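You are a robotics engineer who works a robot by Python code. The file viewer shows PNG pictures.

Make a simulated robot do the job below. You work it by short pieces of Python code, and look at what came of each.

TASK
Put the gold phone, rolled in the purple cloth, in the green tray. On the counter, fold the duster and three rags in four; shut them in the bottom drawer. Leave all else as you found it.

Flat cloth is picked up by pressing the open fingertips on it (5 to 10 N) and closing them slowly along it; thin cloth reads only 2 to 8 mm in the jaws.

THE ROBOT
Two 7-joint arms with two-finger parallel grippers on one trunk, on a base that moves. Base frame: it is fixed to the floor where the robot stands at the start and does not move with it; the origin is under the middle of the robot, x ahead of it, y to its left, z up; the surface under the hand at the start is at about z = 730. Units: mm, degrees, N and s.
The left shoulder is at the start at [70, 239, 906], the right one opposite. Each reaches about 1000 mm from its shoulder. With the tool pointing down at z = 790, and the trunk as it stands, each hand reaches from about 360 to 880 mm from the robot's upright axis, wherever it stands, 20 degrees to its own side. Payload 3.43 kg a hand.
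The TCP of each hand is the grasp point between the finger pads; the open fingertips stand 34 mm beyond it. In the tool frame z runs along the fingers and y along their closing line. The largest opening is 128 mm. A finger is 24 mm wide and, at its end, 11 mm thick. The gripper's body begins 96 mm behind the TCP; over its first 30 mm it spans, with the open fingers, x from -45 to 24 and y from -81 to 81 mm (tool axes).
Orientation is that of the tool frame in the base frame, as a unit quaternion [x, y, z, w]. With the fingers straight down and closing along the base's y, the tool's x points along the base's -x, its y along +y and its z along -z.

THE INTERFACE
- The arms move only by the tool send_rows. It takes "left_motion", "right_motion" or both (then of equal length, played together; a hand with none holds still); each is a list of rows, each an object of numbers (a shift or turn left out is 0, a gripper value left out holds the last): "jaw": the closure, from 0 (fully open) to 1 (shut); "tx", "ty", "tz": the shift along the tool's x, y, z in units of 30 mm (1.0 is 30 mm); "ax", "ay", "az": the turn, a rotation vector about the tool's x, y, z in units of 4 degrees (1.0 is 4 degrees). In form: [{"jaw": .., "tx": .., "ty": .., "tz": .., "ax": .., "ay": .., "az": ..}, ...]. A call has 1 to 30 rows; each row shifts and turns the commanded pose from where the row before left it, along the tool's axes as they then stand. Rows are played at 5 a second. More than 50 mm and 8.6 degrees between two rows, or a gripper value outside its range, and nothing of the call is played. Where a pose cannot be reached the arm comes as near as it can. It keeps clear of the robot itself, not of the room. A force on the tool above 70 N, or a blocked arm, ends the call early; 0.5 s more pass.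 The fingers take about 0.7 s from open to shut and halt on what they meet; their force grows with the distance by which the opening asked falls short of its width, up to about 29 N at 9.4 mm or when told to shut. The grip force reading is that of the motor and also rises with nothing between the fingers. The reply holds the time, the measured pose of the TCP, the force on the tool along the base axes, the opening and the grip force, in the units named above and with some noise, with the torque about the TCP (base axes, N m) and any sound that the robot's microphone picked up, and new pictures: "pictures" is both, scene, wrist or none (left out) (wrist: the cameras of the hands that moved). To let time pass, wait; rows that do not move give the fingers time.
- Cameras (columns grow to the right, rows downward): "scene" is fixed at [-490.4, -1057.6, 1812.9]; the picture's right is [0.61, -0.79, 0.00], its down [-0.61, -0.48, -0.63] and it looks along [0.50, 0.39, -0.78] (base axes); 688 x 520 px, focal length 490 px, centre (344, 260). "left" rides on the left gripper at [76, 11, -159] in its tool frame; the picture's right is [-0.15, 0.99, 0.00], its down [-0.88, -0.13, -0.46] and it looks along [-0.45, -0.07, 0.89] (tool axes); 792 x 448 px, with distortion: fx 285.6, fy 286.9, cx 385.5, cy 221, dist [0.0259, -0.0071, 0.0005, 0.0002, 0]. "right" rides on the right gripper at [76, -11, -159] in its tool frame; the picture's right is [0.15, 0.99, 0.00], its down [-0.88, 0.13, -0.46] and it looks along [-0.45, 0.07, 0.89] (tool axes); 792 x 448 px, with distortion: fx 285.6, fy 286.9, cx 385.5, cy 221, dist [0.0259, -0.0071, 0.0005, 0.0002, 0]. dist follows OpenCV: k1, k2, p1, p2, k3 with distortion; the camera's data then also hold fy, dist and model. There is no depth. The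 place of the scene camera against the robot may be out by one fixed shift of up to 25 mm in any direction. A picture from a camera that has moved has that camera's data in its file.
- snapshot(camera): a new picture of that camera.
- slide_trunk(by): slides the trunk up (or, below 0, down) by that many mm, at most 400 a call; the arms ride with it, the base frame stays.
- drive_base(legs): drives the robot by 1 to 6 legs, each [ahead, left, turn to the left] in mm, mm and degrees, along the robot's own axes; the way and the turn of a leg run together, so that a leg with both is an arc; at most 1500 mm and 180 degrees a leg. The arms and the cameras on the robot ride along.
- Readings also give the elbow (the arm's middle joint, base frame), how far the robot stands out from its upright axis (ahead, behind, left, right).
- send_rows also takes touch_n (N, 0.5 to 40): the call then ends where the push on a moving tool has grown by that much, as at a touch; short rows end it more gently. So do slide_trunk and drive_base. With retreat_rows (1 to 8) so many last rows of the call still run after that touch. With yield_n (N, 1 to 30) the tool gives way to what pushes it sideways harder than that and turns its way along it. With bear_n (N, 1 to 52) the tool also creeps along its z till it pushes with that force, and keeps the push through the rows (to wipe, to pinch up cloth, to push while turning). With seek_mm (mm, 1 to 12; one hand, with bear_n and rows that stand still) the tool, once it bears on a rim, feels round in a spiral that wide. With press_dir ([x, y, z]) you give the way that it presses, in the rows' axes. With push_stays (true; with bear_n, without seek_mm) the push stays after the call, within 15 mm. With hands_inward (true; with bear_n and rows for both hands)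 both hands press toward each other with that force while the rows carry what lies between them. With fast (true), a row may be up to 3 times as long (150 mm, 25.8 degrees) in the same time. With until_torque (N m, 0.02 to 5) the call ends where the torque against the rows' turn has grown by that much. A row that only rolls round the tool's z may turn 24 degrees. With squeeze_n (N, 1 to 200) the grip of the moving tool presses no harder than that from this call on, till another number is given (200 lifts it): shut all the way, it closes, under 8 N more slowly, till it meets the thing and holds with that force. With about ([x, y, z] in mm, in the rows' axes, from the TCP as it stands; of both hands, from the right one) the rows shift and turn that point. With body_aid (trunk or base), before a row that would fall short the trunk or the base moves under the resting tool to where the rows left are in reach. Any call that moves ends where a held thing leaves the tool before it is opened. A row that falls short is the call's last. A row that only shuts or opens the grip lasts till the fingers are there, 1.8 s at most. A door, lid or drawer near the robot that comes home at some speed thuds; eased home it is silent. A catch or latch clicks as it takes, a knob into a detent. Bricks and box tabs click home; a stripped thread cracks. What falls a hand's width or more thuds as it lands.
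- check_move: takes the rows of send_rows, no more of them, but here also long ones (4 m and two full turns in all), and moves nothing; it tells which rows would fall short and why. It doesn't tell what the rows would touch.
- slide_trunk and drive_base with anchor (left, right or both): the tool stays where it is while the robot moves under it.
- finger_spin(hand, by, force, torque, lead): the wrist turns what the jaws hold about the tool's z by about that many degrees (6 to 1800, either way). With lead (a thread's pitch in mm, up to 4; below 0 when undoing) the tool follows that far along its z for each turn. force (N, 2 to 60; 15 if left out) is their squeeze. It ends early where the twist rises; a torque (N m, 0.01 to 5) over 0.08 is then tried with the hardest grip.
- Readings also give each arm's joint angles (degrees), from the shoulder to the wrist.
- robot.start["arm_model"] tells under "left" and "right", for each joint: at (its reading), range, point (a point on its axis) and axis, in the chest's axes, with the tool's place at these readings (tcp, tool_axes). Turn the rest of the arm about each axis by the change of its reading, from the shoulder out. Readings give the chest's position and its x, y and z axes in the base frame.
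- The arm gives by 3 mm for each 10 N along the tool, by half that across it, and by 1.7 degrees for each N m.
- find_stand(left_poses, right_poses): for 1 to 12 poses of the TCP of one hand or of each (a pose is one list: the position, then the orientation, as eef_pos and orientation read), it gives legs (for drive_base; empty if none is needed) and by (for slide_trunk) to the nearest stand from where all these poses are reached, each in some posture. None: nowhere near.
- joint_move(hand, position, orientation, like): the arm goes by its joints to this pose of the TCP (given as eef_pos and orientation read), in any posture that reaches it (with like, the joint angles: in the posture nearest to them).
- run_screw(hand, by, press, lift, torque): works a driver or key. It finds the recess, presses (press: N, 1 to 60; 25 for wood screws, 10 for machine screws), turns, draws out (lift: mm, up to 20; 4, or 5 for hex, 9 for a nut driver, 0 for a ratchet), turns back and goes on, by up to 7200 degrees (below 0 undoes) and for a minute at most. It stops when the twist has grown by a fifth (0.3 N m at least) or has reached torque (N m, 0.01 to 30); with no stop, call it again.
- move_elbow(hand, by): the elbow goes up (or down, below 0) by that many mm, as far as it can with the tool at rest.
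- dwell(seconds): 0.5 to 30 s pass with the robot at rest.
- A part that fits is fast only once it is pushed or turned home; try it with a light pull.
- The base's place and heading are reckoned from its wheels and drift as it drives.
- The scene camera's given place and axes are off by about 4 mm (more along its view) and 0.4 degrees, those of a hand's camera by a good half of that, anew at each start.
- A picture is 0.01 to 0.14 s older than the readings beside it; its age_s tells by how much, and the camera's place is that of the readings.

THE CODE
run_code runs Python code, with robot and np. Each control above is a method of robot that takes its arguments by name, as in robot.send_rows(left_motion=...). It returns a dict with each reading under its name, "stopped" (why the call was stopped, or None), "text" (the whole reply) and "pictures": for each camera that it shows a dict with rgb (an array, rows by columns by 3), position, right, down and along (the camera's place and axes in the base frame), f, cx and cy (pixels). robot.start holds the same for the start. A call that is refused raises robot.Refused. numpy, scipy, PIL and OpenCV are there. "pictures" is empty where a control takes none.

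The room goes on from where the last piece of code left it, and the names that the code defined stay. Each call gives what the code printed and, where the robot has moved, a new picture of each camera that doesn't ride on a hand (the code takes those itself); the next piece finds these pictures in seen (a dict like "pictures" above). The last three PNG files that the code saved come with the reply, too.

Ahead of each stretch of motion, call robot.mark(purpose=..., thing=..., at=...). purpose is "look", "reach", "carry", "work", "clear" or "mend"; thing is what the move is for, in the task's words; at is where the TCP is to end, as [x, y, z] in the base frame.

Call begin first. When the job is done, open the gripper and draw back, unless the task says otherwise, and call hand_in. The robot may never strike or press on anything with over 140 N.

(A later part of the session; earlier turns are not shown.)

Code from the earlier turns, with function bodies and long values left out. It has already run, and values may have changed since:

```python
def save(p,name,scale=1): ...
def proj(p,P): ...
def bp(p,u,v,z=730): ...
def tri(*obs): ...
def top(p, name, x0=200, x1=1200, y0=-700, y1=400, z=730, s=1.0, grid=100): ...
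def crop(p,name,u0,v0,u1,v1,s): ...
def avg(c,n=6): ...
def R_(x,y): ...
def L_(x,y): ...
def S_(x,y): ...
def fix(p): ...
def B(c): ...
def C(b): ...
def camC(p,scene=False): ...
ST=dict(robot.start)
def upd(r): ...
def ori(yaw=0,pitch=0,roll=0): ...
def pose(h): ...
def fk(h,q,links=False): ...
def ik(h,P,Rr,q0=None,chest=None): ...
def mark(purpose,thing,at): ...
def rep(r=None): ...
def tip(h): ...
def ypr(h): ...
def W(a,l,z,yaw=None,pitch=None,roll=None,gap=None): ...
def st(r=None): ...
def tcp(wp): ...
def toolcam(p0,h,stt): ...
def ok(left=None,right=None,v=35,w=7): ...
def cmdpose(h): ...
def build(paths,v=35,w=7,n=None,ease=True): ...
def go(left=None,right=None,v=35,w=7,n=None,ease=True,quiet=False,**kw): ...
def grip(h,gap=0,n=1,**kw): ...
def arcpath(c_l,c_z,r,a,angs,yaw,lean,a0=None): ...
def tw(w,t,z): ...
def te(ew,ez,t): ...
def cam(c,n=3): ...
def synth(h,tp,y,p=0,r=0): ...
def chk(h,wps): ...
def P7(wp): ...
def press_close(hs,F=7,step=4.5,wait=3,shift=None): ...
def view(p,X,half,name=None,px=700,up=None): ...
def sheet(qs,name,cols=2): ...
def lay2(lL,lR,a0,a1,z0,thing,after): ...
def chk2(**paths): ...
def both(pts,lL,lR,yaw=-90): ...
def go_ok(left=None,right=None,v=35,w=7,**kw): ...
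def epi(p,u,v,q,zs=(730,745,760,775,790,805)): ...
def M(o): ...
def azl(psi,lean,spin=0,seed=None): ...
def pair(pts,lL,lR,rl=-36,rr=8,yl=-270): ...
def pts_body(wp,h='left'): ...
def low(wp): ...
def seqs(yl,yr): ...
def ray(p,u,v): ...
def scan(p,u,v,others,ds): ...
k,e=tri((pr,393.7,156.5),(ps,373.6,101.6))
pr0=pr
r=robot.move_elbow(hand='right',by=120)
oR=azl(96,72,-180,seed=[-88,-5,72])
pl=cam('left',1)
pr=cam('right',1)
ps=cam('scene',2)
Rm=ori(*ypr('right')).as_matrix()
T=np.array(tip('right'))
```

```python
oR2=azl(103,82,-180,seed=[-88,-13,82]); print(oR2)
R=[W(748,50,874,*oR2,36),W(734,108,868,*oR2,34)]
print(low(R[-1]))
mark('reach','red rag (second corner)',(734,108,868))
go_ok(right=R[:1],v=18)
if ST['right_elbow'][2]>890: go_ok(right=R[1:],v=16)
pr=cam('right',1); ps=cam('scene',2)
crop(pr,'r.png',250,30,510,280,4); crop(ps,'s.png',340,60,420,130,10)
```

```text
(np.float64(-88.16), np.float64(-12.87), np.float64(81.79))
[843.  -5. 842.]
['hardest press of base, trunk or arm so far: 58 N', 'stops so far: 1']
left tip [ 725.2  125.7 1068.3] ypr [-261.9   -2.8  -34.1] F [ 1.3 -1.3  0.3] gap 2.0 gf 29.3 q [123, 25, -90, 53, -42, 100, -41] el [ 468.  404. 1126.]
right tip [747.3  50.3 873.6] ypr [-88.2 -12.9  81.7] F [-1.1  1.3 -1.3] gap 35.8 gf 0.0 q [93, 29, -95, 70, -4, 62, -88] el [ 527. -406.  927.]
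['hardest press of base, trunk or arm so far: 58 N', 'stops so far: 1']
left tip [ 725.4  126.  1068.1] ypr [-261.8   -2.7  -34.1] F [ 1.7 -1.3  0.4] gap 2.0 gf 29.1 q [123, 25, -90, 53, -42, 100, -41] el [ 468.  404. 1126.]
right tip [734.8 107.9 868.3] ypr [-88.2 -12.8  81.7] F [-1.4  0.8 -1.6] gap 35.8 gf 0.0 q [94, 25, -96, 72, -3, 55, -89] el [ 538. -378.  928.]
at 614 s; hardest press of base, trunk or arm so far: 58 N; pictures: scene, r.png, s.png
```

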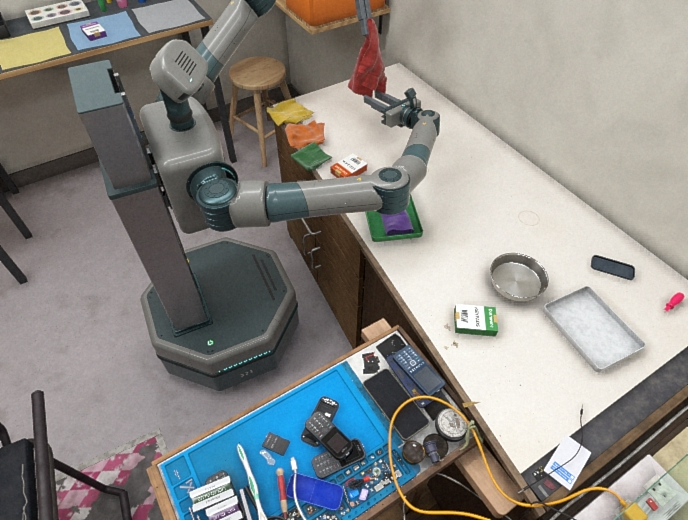

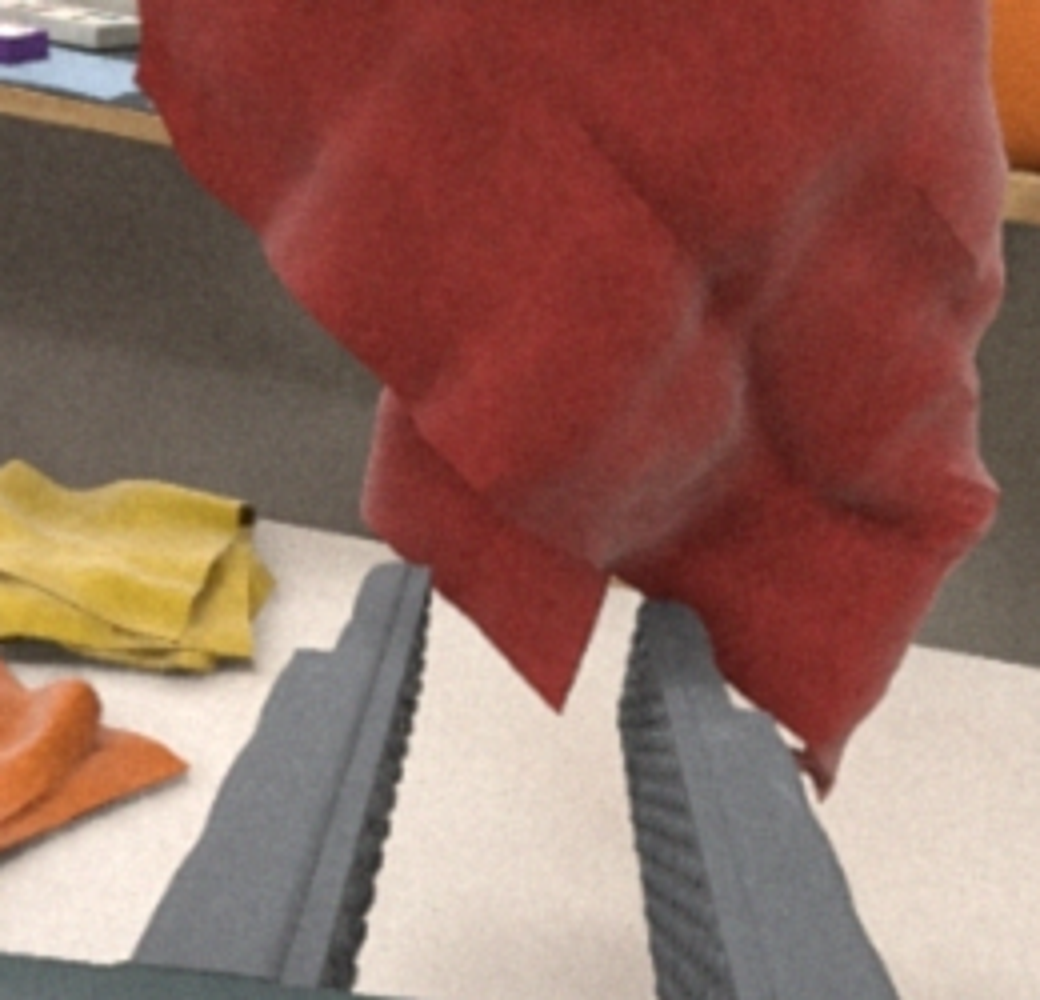

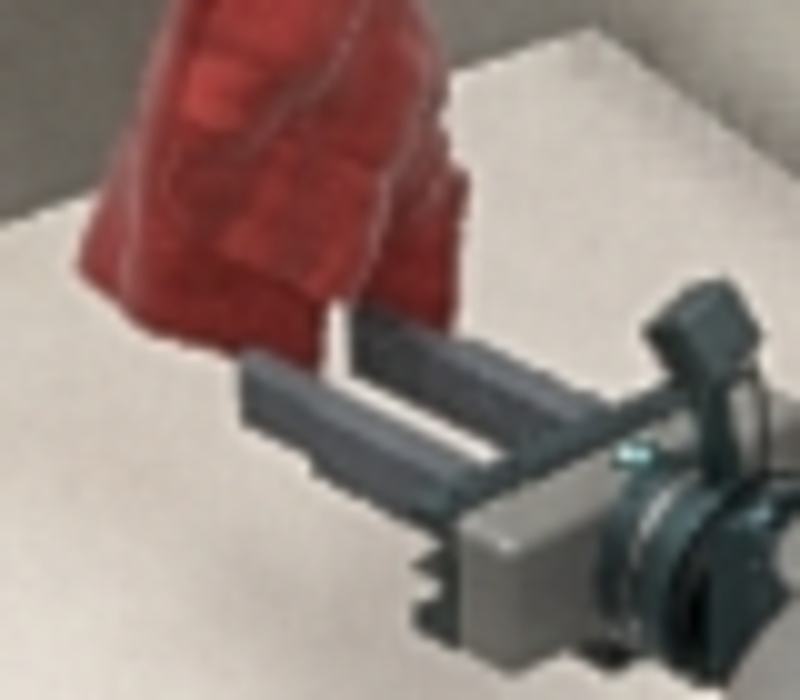

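```python
go_ok(right=[W(735,109,862,*oR2,24),W(733,116,861,*oR2,24)],v=8)
pr=cam('right',1); ps=cam('scene',2)
crop(pr,'r.png',250,30,510,280,4); crop(ps,'s.png',340,60,420,130,10)
```

```text
['hardest press of base, trunk or arm so far: 58 N', 'stops so far: 1']
left tip [ 725.4  126.  1068.1] ypr [-261.8   -2.7  -34.1] F [ 1.7 -1.5  0.2] gap 2.0 gf 29.3 q [123, 25, -90, 53, -42, 100, -41] el [ 468.  404. 1126.]
right tip [732.6 115.1 860.9] ypr [-88.3 -12.9  81.7] F [-1.5  1.2 -1.6] gap 23.8 gf 0.0 q [93, 25, -96, 73, -3, 55, -89] el [ 540. -374.  923.]
at 615 s; hardest press of base, trunk or arm so far: 58 N; pictures: scene, r.png, s.png
```

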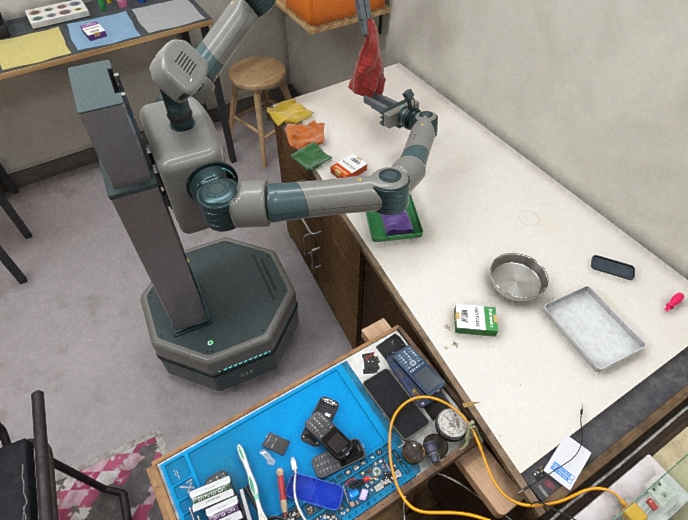

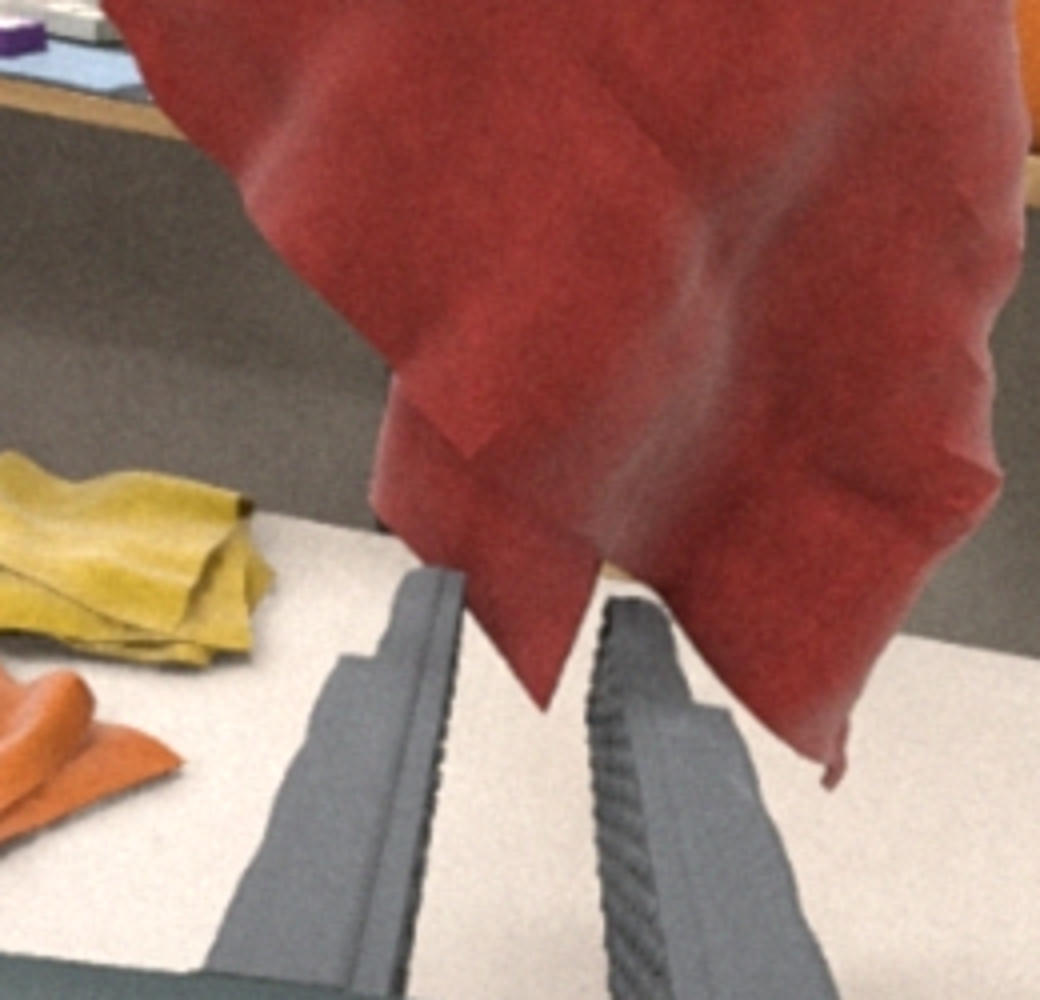

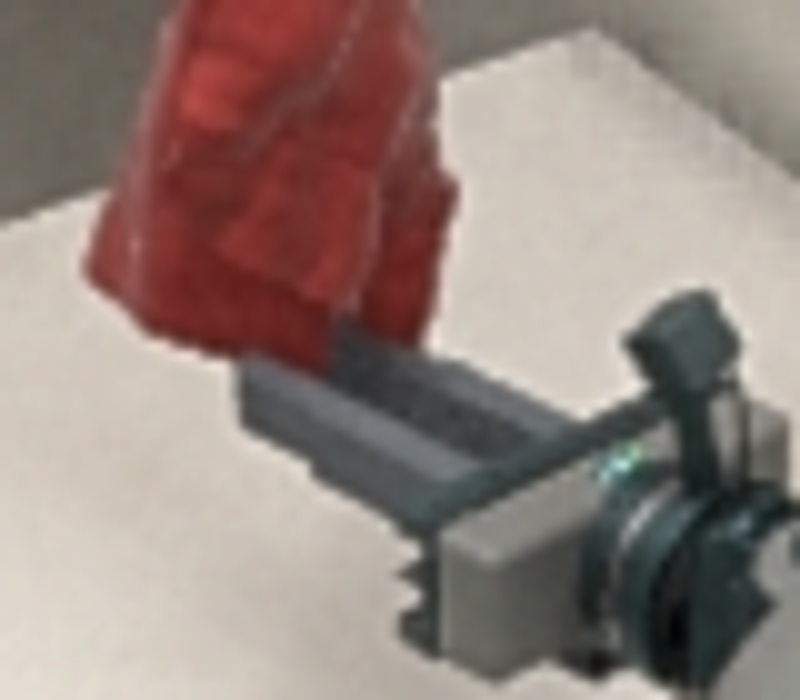

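```python
Rm=ori(*ypr('right')).as_matrix(); T=np.array(tip('right'))
for y in (-23,-12,12,23): print(np.round(proj(ps,T+Rm@np.array([12,y,0])),1))
for uv in [(386,208.3),(400,171)]:
  d=ray(pr,*uv)
  for s in range(185,235,8):
    X=pr['position']+d*s; print(uv,s,np.round(X),'tool',np.round(Rm.T@(X-T)),np.round(proj(ps,X)+[3.8,2.8],1))
```

```text
[359.7  94.1]
[362.2  93. ]
[367.6  90.5]
[370.1  89.4]
(386, 208.3) 185 [741.  93. 863.] tool [ -1.   3. -24.] [374.3 100.1]
(386, 208.3) 193 [740.  99. 859.] tool [ -5.   4. -17.] [373.1 100.3]
(386, 208.3) 201 [739. 106. 854.] tool [-8.  4. -9.] [371.8 100.5]
(386, 208.3) 209 [738. 113. 850.] tool [-11.   5.  -2.] [370.6 100.7]
(386, 208.3) 217 [737. 119. 846.] tool [-14.   5.   5.] [369.4 100.9]
(386, 208.3) 225 [736. 126. 842.] tool [-18.   6.  13.] [368.2 101. ]
(386, 208.3) 233 [735. 133. 837.] tool [-21.   6.  20.] [367.  101.2]
(400, 171) 185 [744. 105. 885.] tool [ 22.   9. -16.] [373.6  92.2]
(400, 171) 193 [743. 112. 882.] tool [20. 10. -8.] [372.3  92.1]
(400, 171) 201 [742. 120. 878.] tool [17. 11. -0.] [371.1  92. ]
(400, 171) 209 [742. 127. 875.] tool [15. 11.  7.] [369.8  91.8]
(400, 171) 217 [741. 134. 872.] tool [13. 12. 15.] [368.6  91.7]
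(400, 171) 225 [740. 141. 868.] tool [11. 13. 23.] [367.3  91.6]
(400, 171) 233 [739. 148. 865.] tool [ 8. 13. 30.] [366.1  91.5]
at 615 s; hardest press of base, trunk or arm so far: 58 N; pictures: none, as the robot has not moved
```

```python
go_ok(right=[W(735,119,863,*oR2,16)],v=8)
grip('right',0,2); st()
pr=cam('right',1); crop(pr,'r.png',250,30,510,280,4)
print(np.linalg.norm(np.array(tip('left'))-np.array(tip('right'))))
```

```text
['hardest press of base, trunk or arm so far: 58 N', 'stops so far: 1']
left tip [ 725.3  126.  1068.1] ypr [-261.8   -2.7  -34.1] F [ 1.6 -1.2  0.2] gap 2.0 gf 29.0 q [123, 25, -90, 53, -42, 100, -41] el [ 468.  404. 1126.]
right tip [734.3 119.5 862.8] ypr [-88.1 -12.8  82.1] F [-1.5  1.  -2. ] gap 15.9 gf 0.0 q [92, 24, -96, 72, -3, 55, -89] el [ 541. -370.  922.]
right gap 2.0 gf 19.5 None
left tip [ 725.4  126.1 1068.1] ypr [-261.8   -2.7  -34.1] F [ 1.7 -1.2  0.3] gap 2.0 gf 28.8 q [123, 25, -90, 53, -42, 100, -41] el [ 468.  404. 1126.]
right tip [735.1 119.6 862.8] ypr [-88.2 -12.9  82.1] F [-1.   1.1 -1.6] gap 2.0 gf 19.5 q [92, 24, -96, 72, -3, 55, -89] el [ 542. -370.  922.]
205.64719754227093
at 618 s; hardest press of base, trunk or arm so far: 58 N; pictures: scene, r.png
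```

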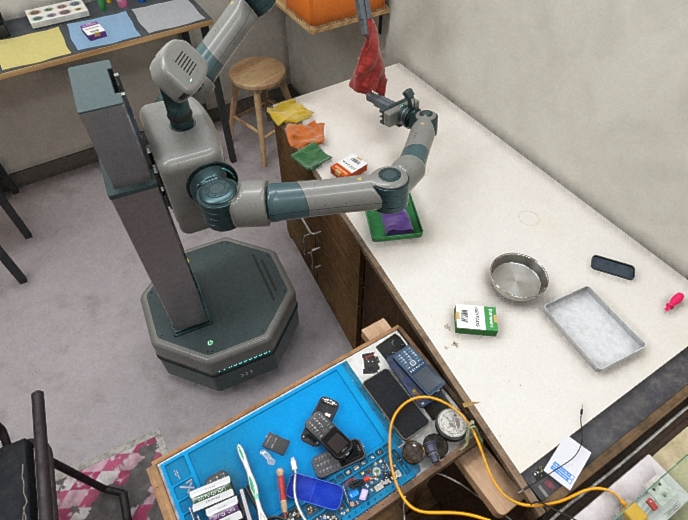

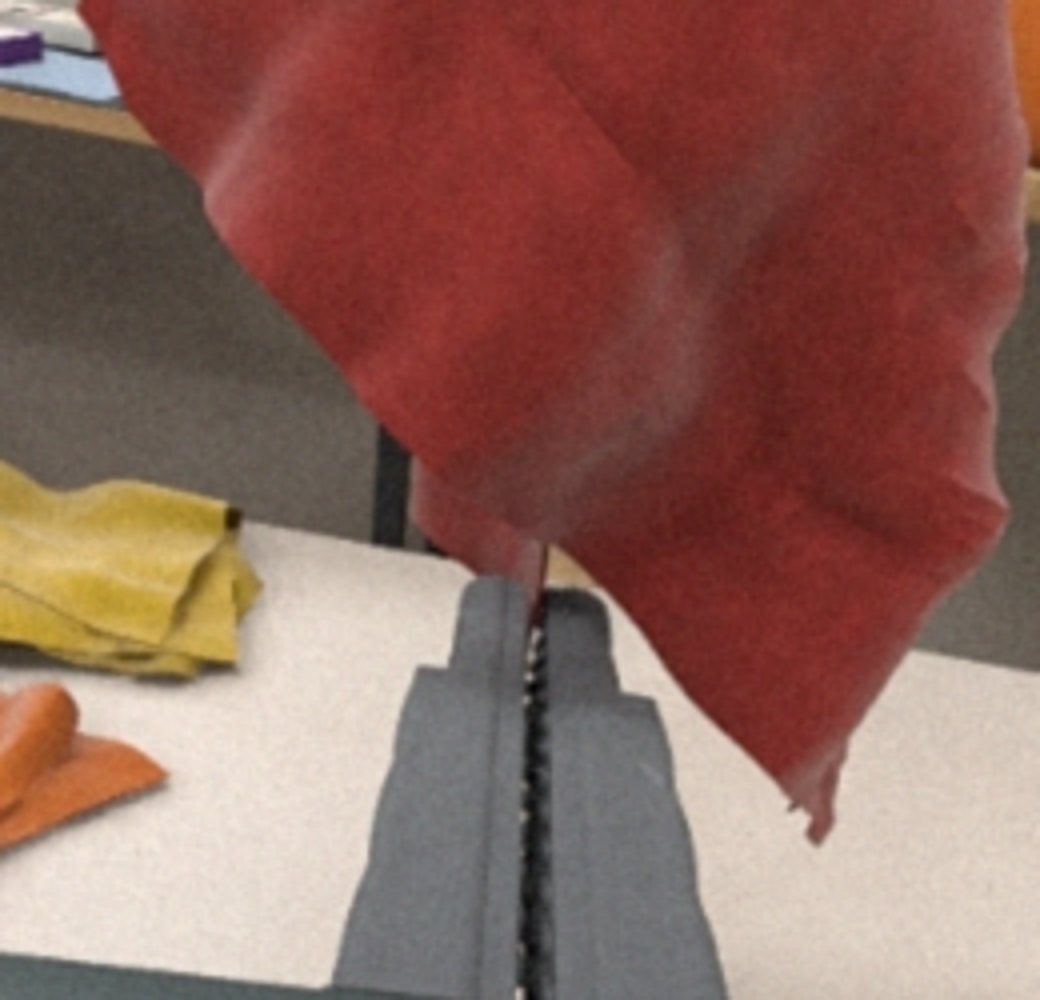

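```python
Lp=[(770,140,1062),(815,160,1050),(830,190,1035),(815,205,1015)]
Rp=[(690,128,880),(672,112,915),(725,45,960),(800,8,1010)]
for a,b in zip(Lp,Rp): print(round(np.linalg.norm(np.array(a)-b)))
oLs=[(-262,4,-32),(-262,12,-28),(-266,16,-22),(-270,16,-16)]
oRs=[(-89,-4,72),(-90,6,58),(-90,12,34),(-90,16,12)]
L=[W(*p,*o,0) for p,o in zip(Lp,oLs)]; R=[W(*p,*o,0) for p,o in zip(Rp,oRs)]
mark('work','red rag (spread)',(808,106,1012))
go_ok(left=L,right=R,v=22,w=5)
pl=cam('left',1); pr=cam('right',1); ps=cam('scene',2)
save(pr,'r.png',1.5); save(pl,'l.png',1.5); view(ps,(800,105,890),200,'s.png')
```

```text
199
202
194
198
['hardest press of base, trunk or arm so far: 58 N', 'stops so far: 1']
left tip [ 815.   204.6 1015. ] ypr [-270.2   16.2  -16. ] F [ 1.2 -1.2  0.8] gap 2.0 gf 29.2 q [125, 27, -100, 58, -62, 90, -54] el [ 460.  417. 1131.]
right tip [ 799.7    9.3 1010.3] ypr [-89.9  16.1  11.7] F [-0.2  0.8  0.4] gap 2.0 gf 20.0 q [136, 5, -125, 55, -39, 77, -49] el [ 450. -238. 1201.]
at 623 s; hardest press of base, trunk or arm so far: 58 N; pictures: scene, r.png, l.png, s.png
```

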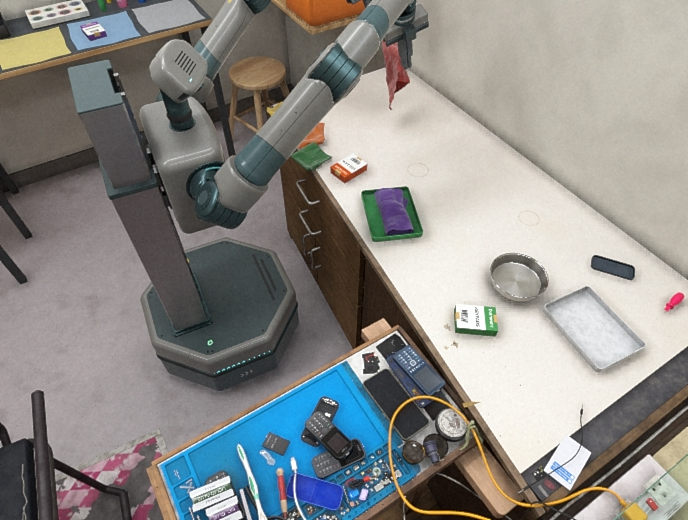

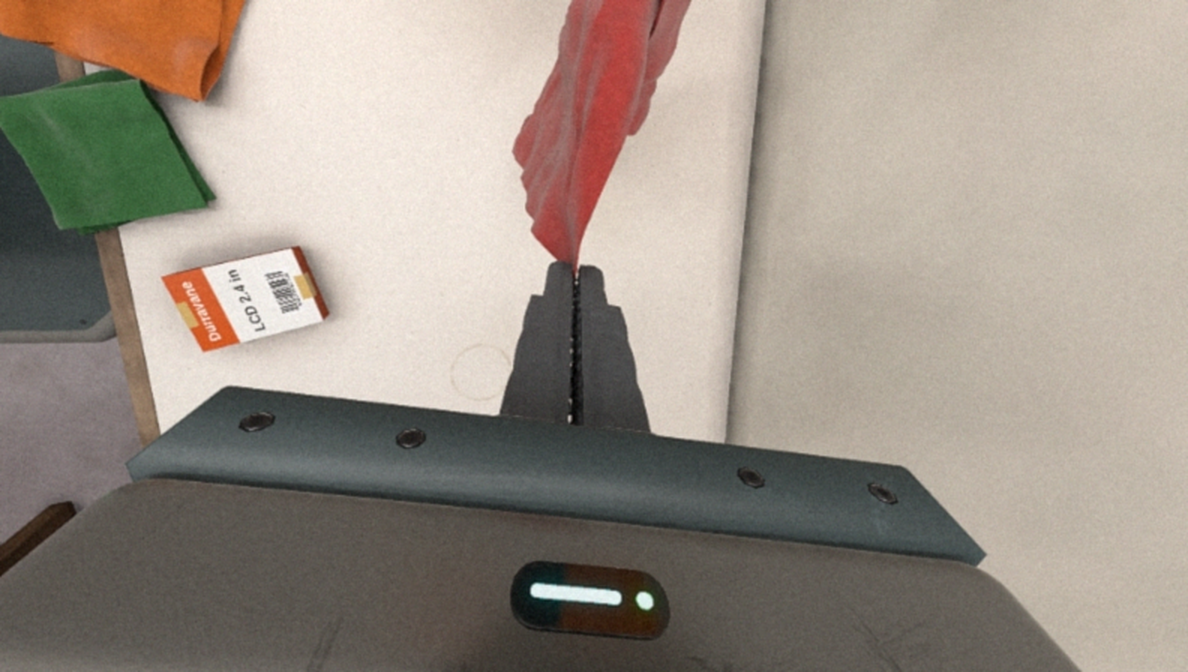

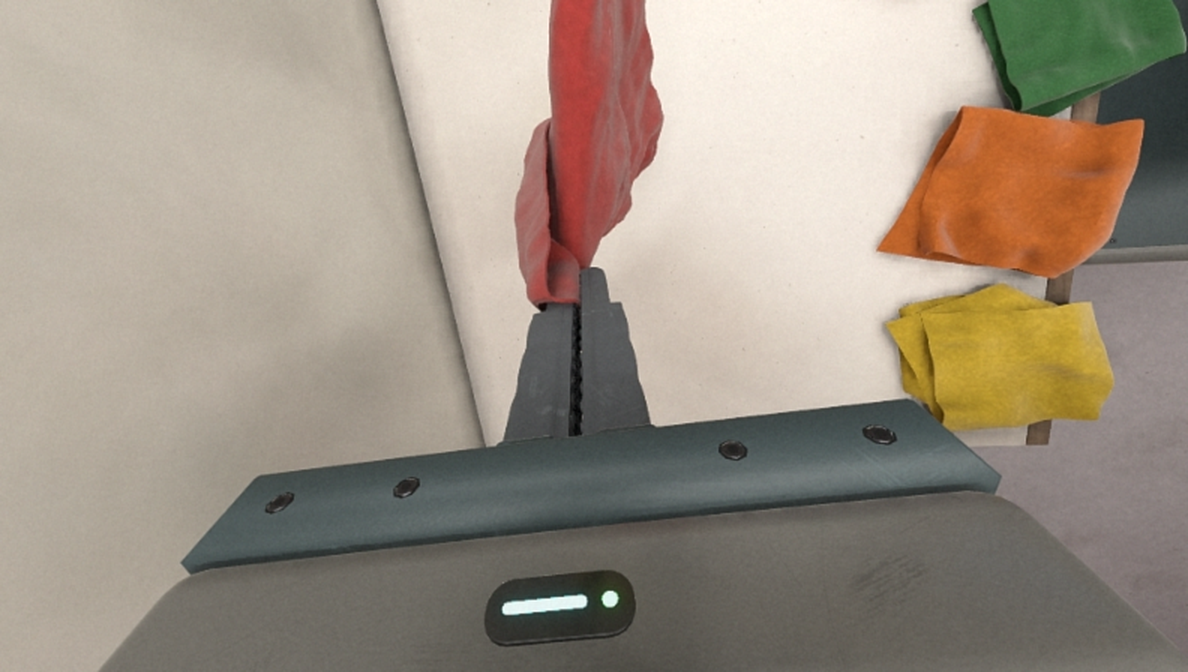

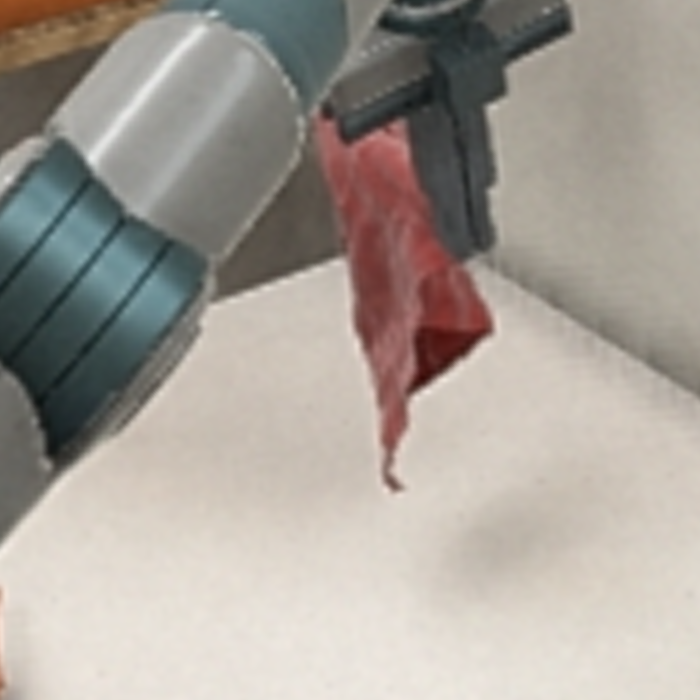

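```python
top(pl,'t.png',400,660,100,420,742,2.5,20)
L=[W(815,207,1015,-220,17,-16,0),W(815,207,1015,-165,18,-16,0)]
mark('work','red rag (spread)',(815,207,1015))
go_ok(left=L,w=7)
pl=cam('left',1); pr=cam('right',1); ps=cam('scene',2)
save(pl,'l.png',1.5); view(ps,(800,105,890),200,'s.png')
```

```text
['hardest press of base, trunk or arm so far: 58 N', 'stops so far: 1']
left tip [ 815.   207.1 1014.4] ypr [-165.3   17.7  -16.2] F [ 1.2 -1.1  0.4] gap 2.0 gf 28.9 q [131, 26, -113, 60, -53, 82, 48] el [ 439.  416. 1158.]
right tip [ 800.2    8.4 1010.2] ypr [-90.   16.1  11.7] F [-0.6  0.1  0.5] gap 2.0 gf 19.4 q [136, 5, -125, 55, -39, 77, -49] el [ 450. -238. 1200.]
at 628 s; hardest press of base, trunk or arm so far: 58 N; pictures: scene, t.png, l.png, s.png
```

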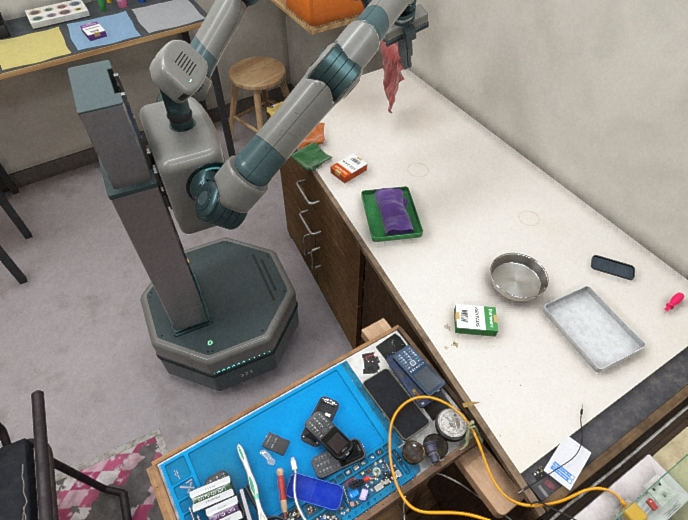

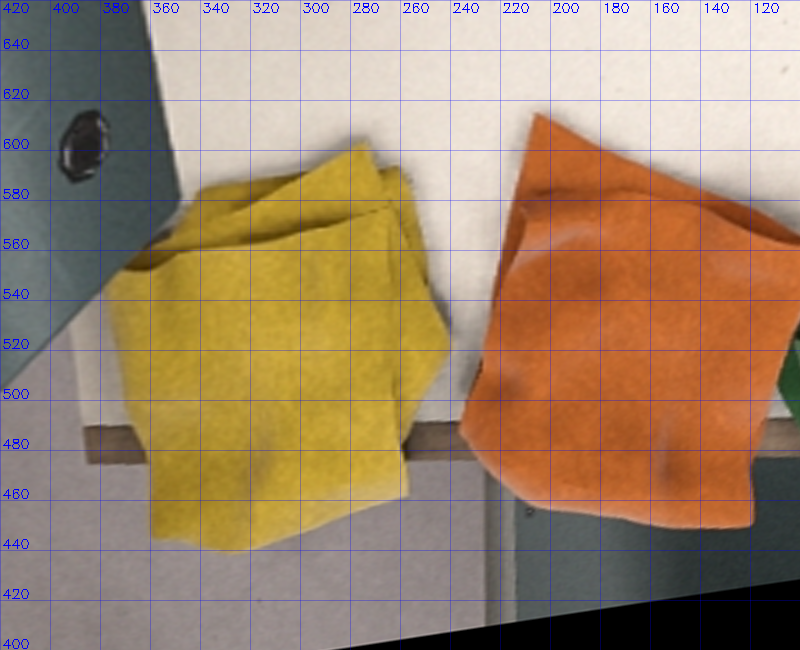

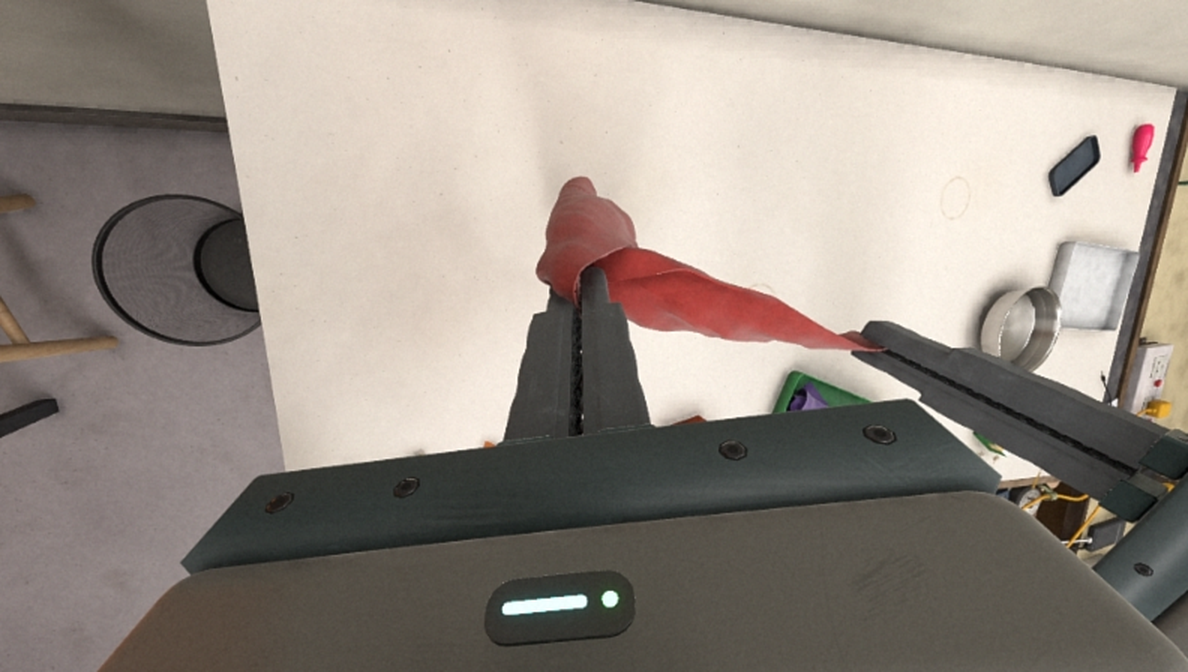

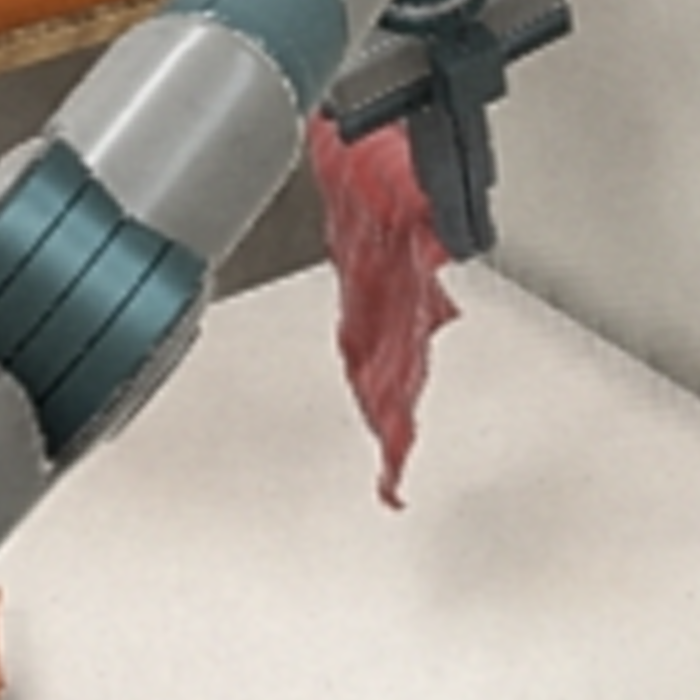

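```python
L=[W(815,208,1015,-125,16,-12,0),W(815,208,1015,-85,14,-8,0)]
go_ok(left=L,w=7)
pl=cam('left',1); pr=cam('right',1); ps=cam('scene',2)
save(pl,'l.png',1.5); save(pr,'r.png',1.5); view(ps,(800,105,890),200,'s.png')
```

```text
['hardest press of base, trunk or arm so far: 58 N', 'stops so far: 1']
left tip [ 815.1  206.9 1015.7] ypr [-84.8  14.   -8.1] F [ 0.7 -4.3  0.1] gap 2.0 gf 28.6 q [134, 19, -123, 53, -47, 87, 122] el [ 444.  363. 1181.]
right tip [ 800.     9.1 1010. ] ypr [-89.9  16.1  11.8] F [-0.2  2.7  0.2] gap 2.0 gf 19.5 q [136, 5, -125, 55, -39, 77, -49] el [ 450. -238. 1201.]
at 632 s; hardest press of base, trunk or arm so far: 58 N; pictures: scene, l.png, r.png, s.png
```

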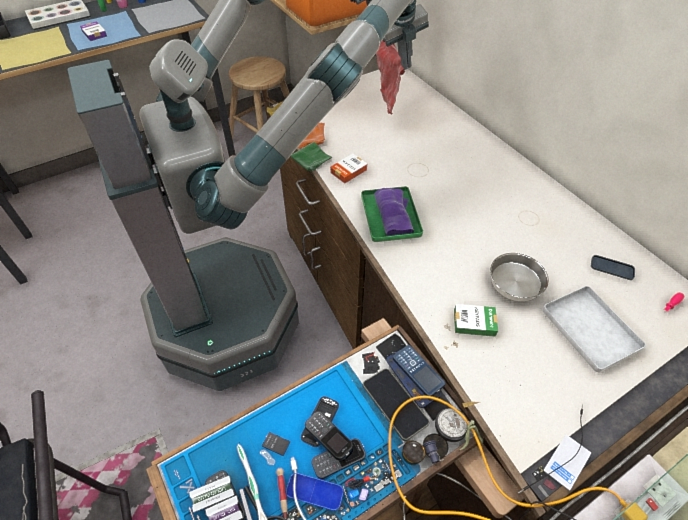

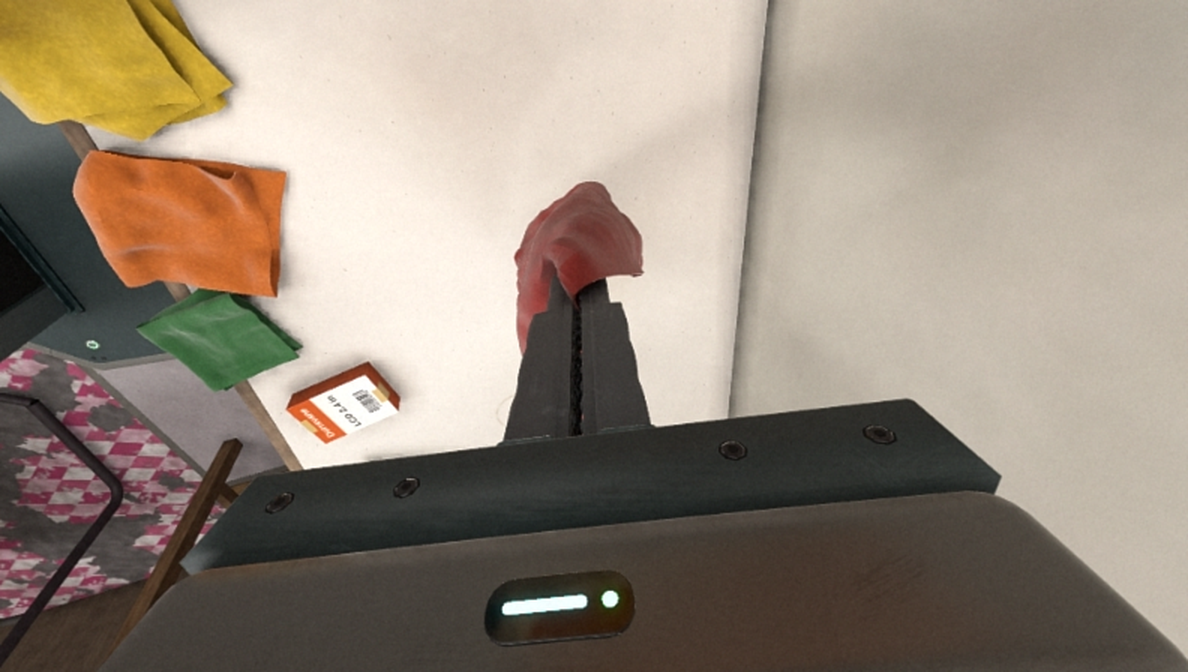

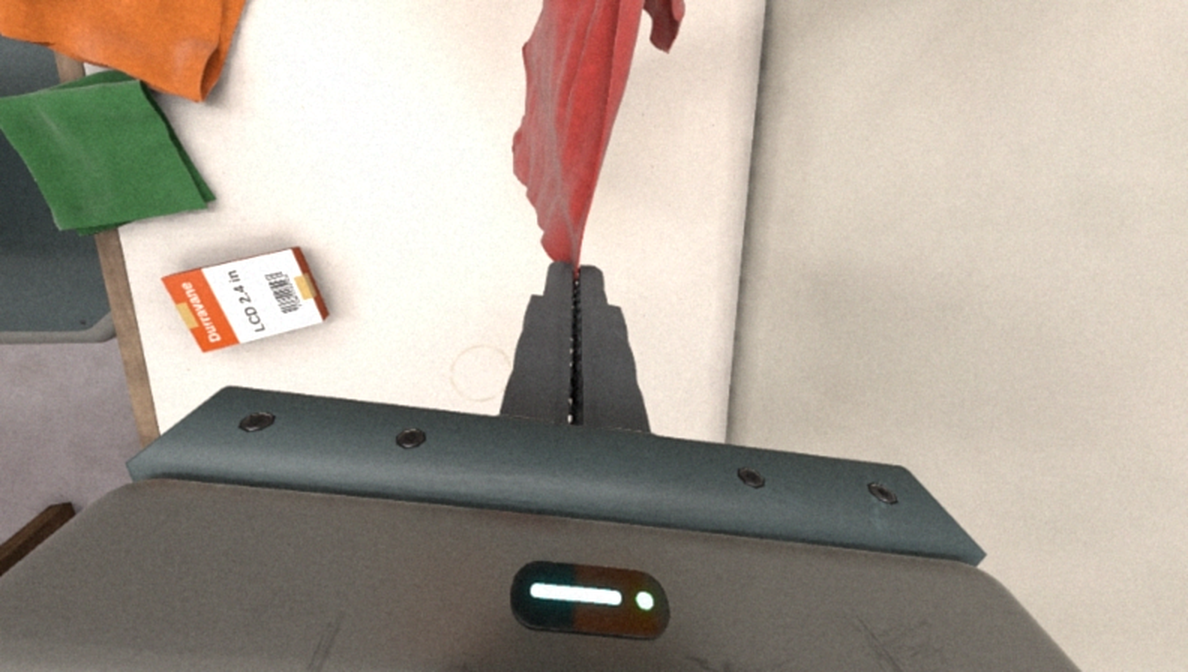

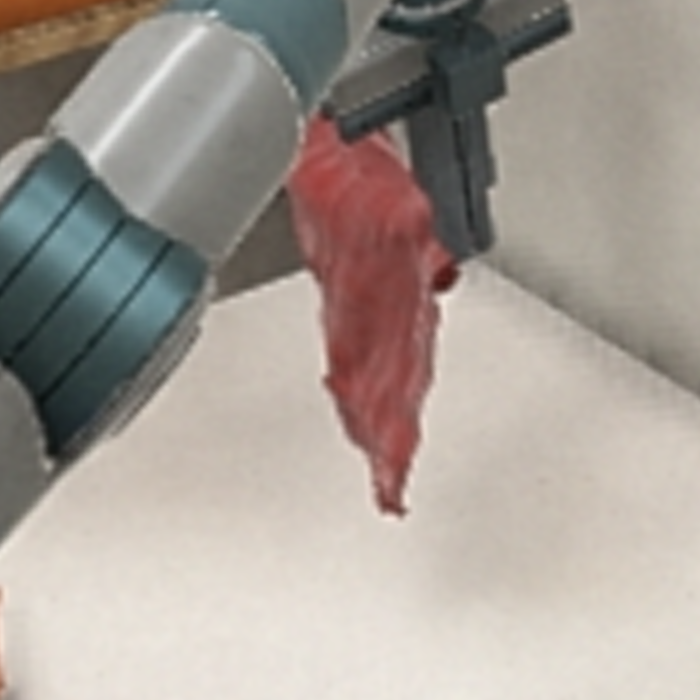

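```python
L=[W(835,165,1010,-88,14,-35,0),W(855,128,1000,-90,16,-62,0)]
R=[W(828,-32,1006,-90,17,10,0),W(855,-68,998,-90,19,8,0)]
mark('work','red rag (spread)',(855,30,1000))
go_ok(left=L,right=R,v=22,w=6)
pl=cam('left',1); pr=cam('right',1); ps=cam('scene',2)
save(pl,'l.png',1.5); save(pr,'r.png',1.5); view(ps,(850,30,890),200,'s.png')
```

```text
['hardest press of base, trunk or arm so far: 58 N', 'stops so far: 1']
left tip [855.8 128.4 999.6] ypr [-90.   16.2 -61.6] F [ 1.3 -1.7  1. ] gap 2.0 gf 29.2 q [114, 36, -102, 63, -26, 58, 116] el [ 467.  475. 1053.]
right tip [855.1 -68.1 998.6] ypr [-89.8  18.7   7.9] F [-0.7 -0.8  1.3] gap 2.0 gf 20.3 q [131, 8, -124, 48, -47, 80, -57] el [ 473. -259. 1172.]
at 636 s; hardest press of base, trunk or arm so far: 58 N; pictures: scene, l.png, r.png, s.png
```

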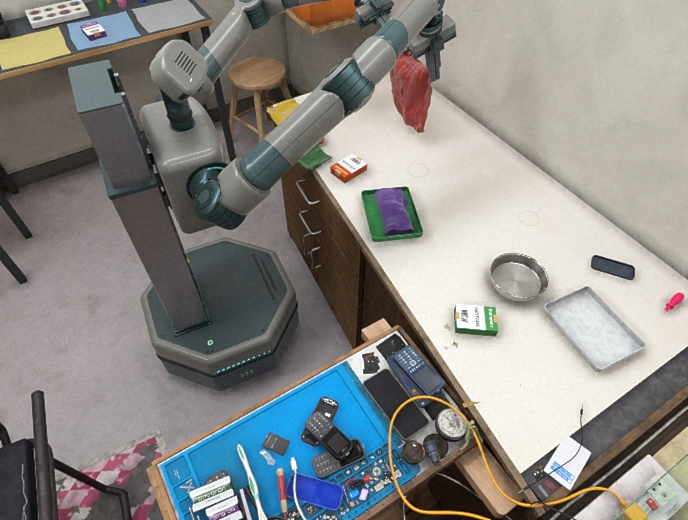

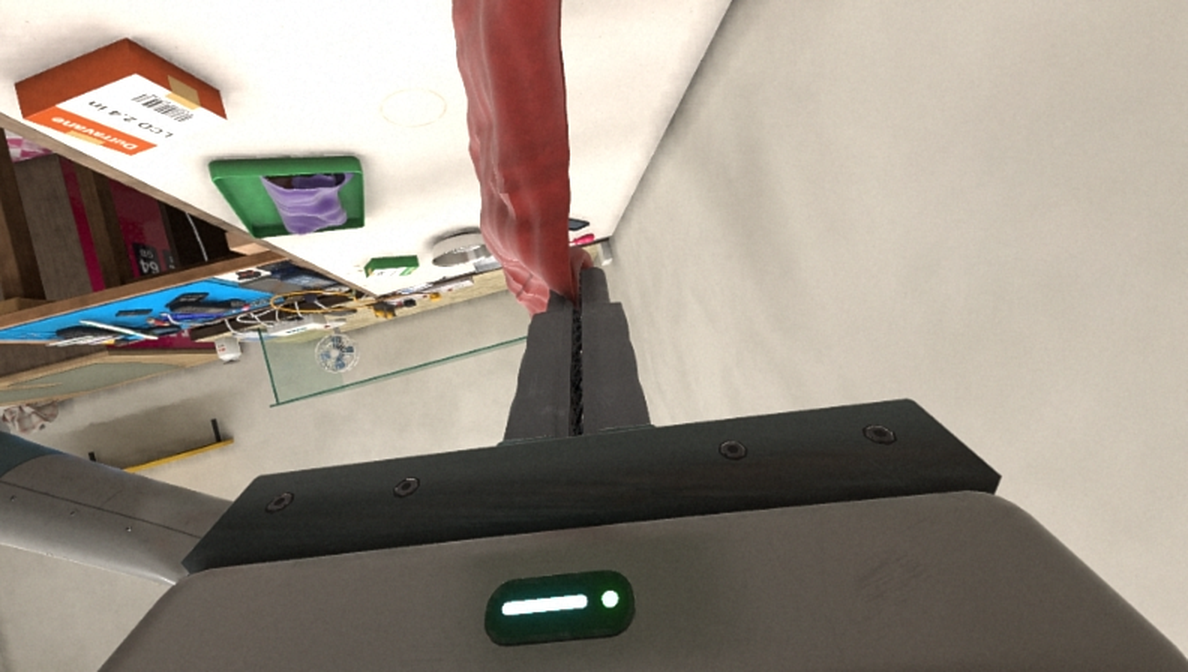

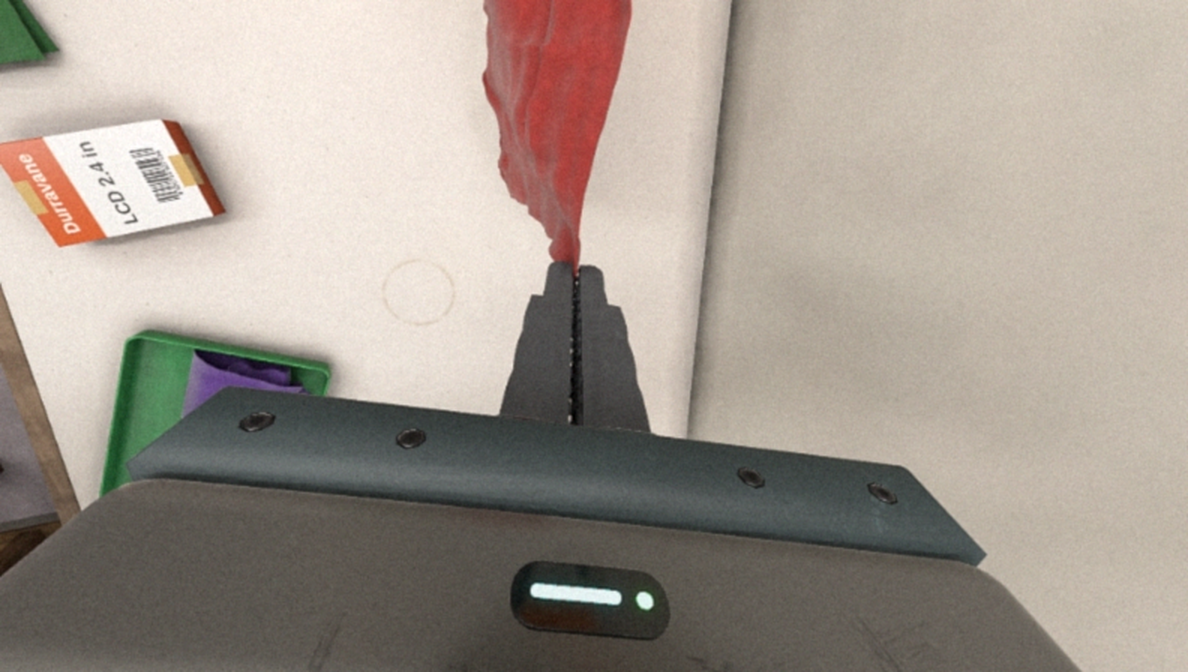

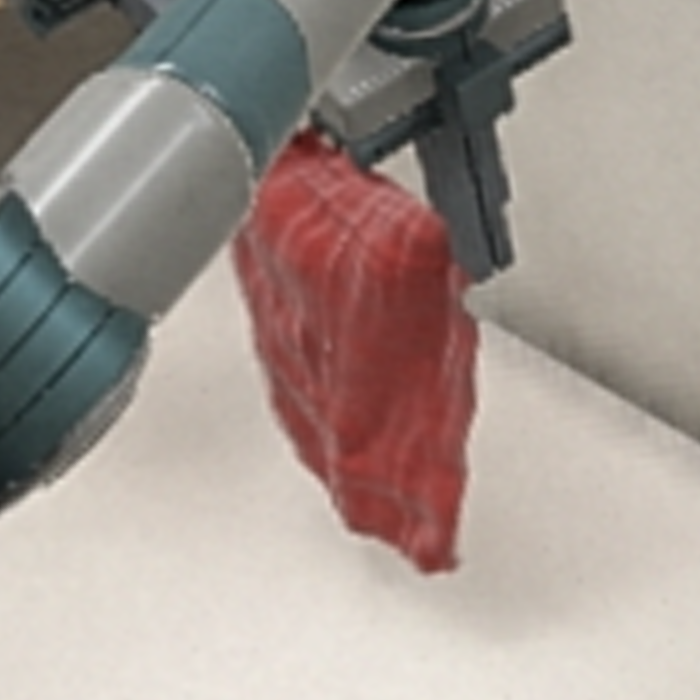

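```python
pts=[(895,978,22,-62),(878,955,22,-62),(838,940,23,-60),(788,903,26,-56),(748,850,29,-50),(712,797,32,-42),(682,762,34,-34),(668,746,34,-30)]
L=[W(a,160,z,-90,p,rl,0) for a,z,p,rl in pts]; R=[W(a,-44,z,-90,p,8,0) for a,z,p,rl in pts]; R[-1][2]=742
print([low(w) for w in L[-3:]],low(R[-1]))
mark('work','red rag (lay flat)',(668,58,745))
go_ok(left=L[:5],right=R[:5],v=26)
pl=cam('left',1); pr=cam('right',1); ps=cam('scene',2)
top(pr,'t.png',700,960,-100,240,733,2.5,20); top(pl,'t2.png',700,960,-100,240,733,2.5,20); view(ps,(820,60,780),170,'s.png')
```

```text
[array([598., 325., 831.]), array([542., 215., 800.]), array([528., 212., 788.])] [528. -97. 798.]
['hardest press of base, trunk or arm so far: 58 N', 'stops so far: 1']
left tip [747.3 160.  849.5] ypr [-90.   28.8 -50. ] F [ 1.5 -1.3  1. ] gap 2.0 gf 29.5 q [131, 49, -132, 110, -52, 20, 138] el [ 370.  561. 1083.]
right tip [748.3 -44.1 849.7] ypr [-89.8  29.1   8.1] F [-1.2 -1.4  1.4] gap 2.0 gf 20.2 q [136, 20, -127, 103, -78, 51, -12] el [ 437. -348. 1189.]
at 639 s; hardest press of base, trunk or arm so far: 58 N; pictures: scene, t.png, t2.png, s.png
```

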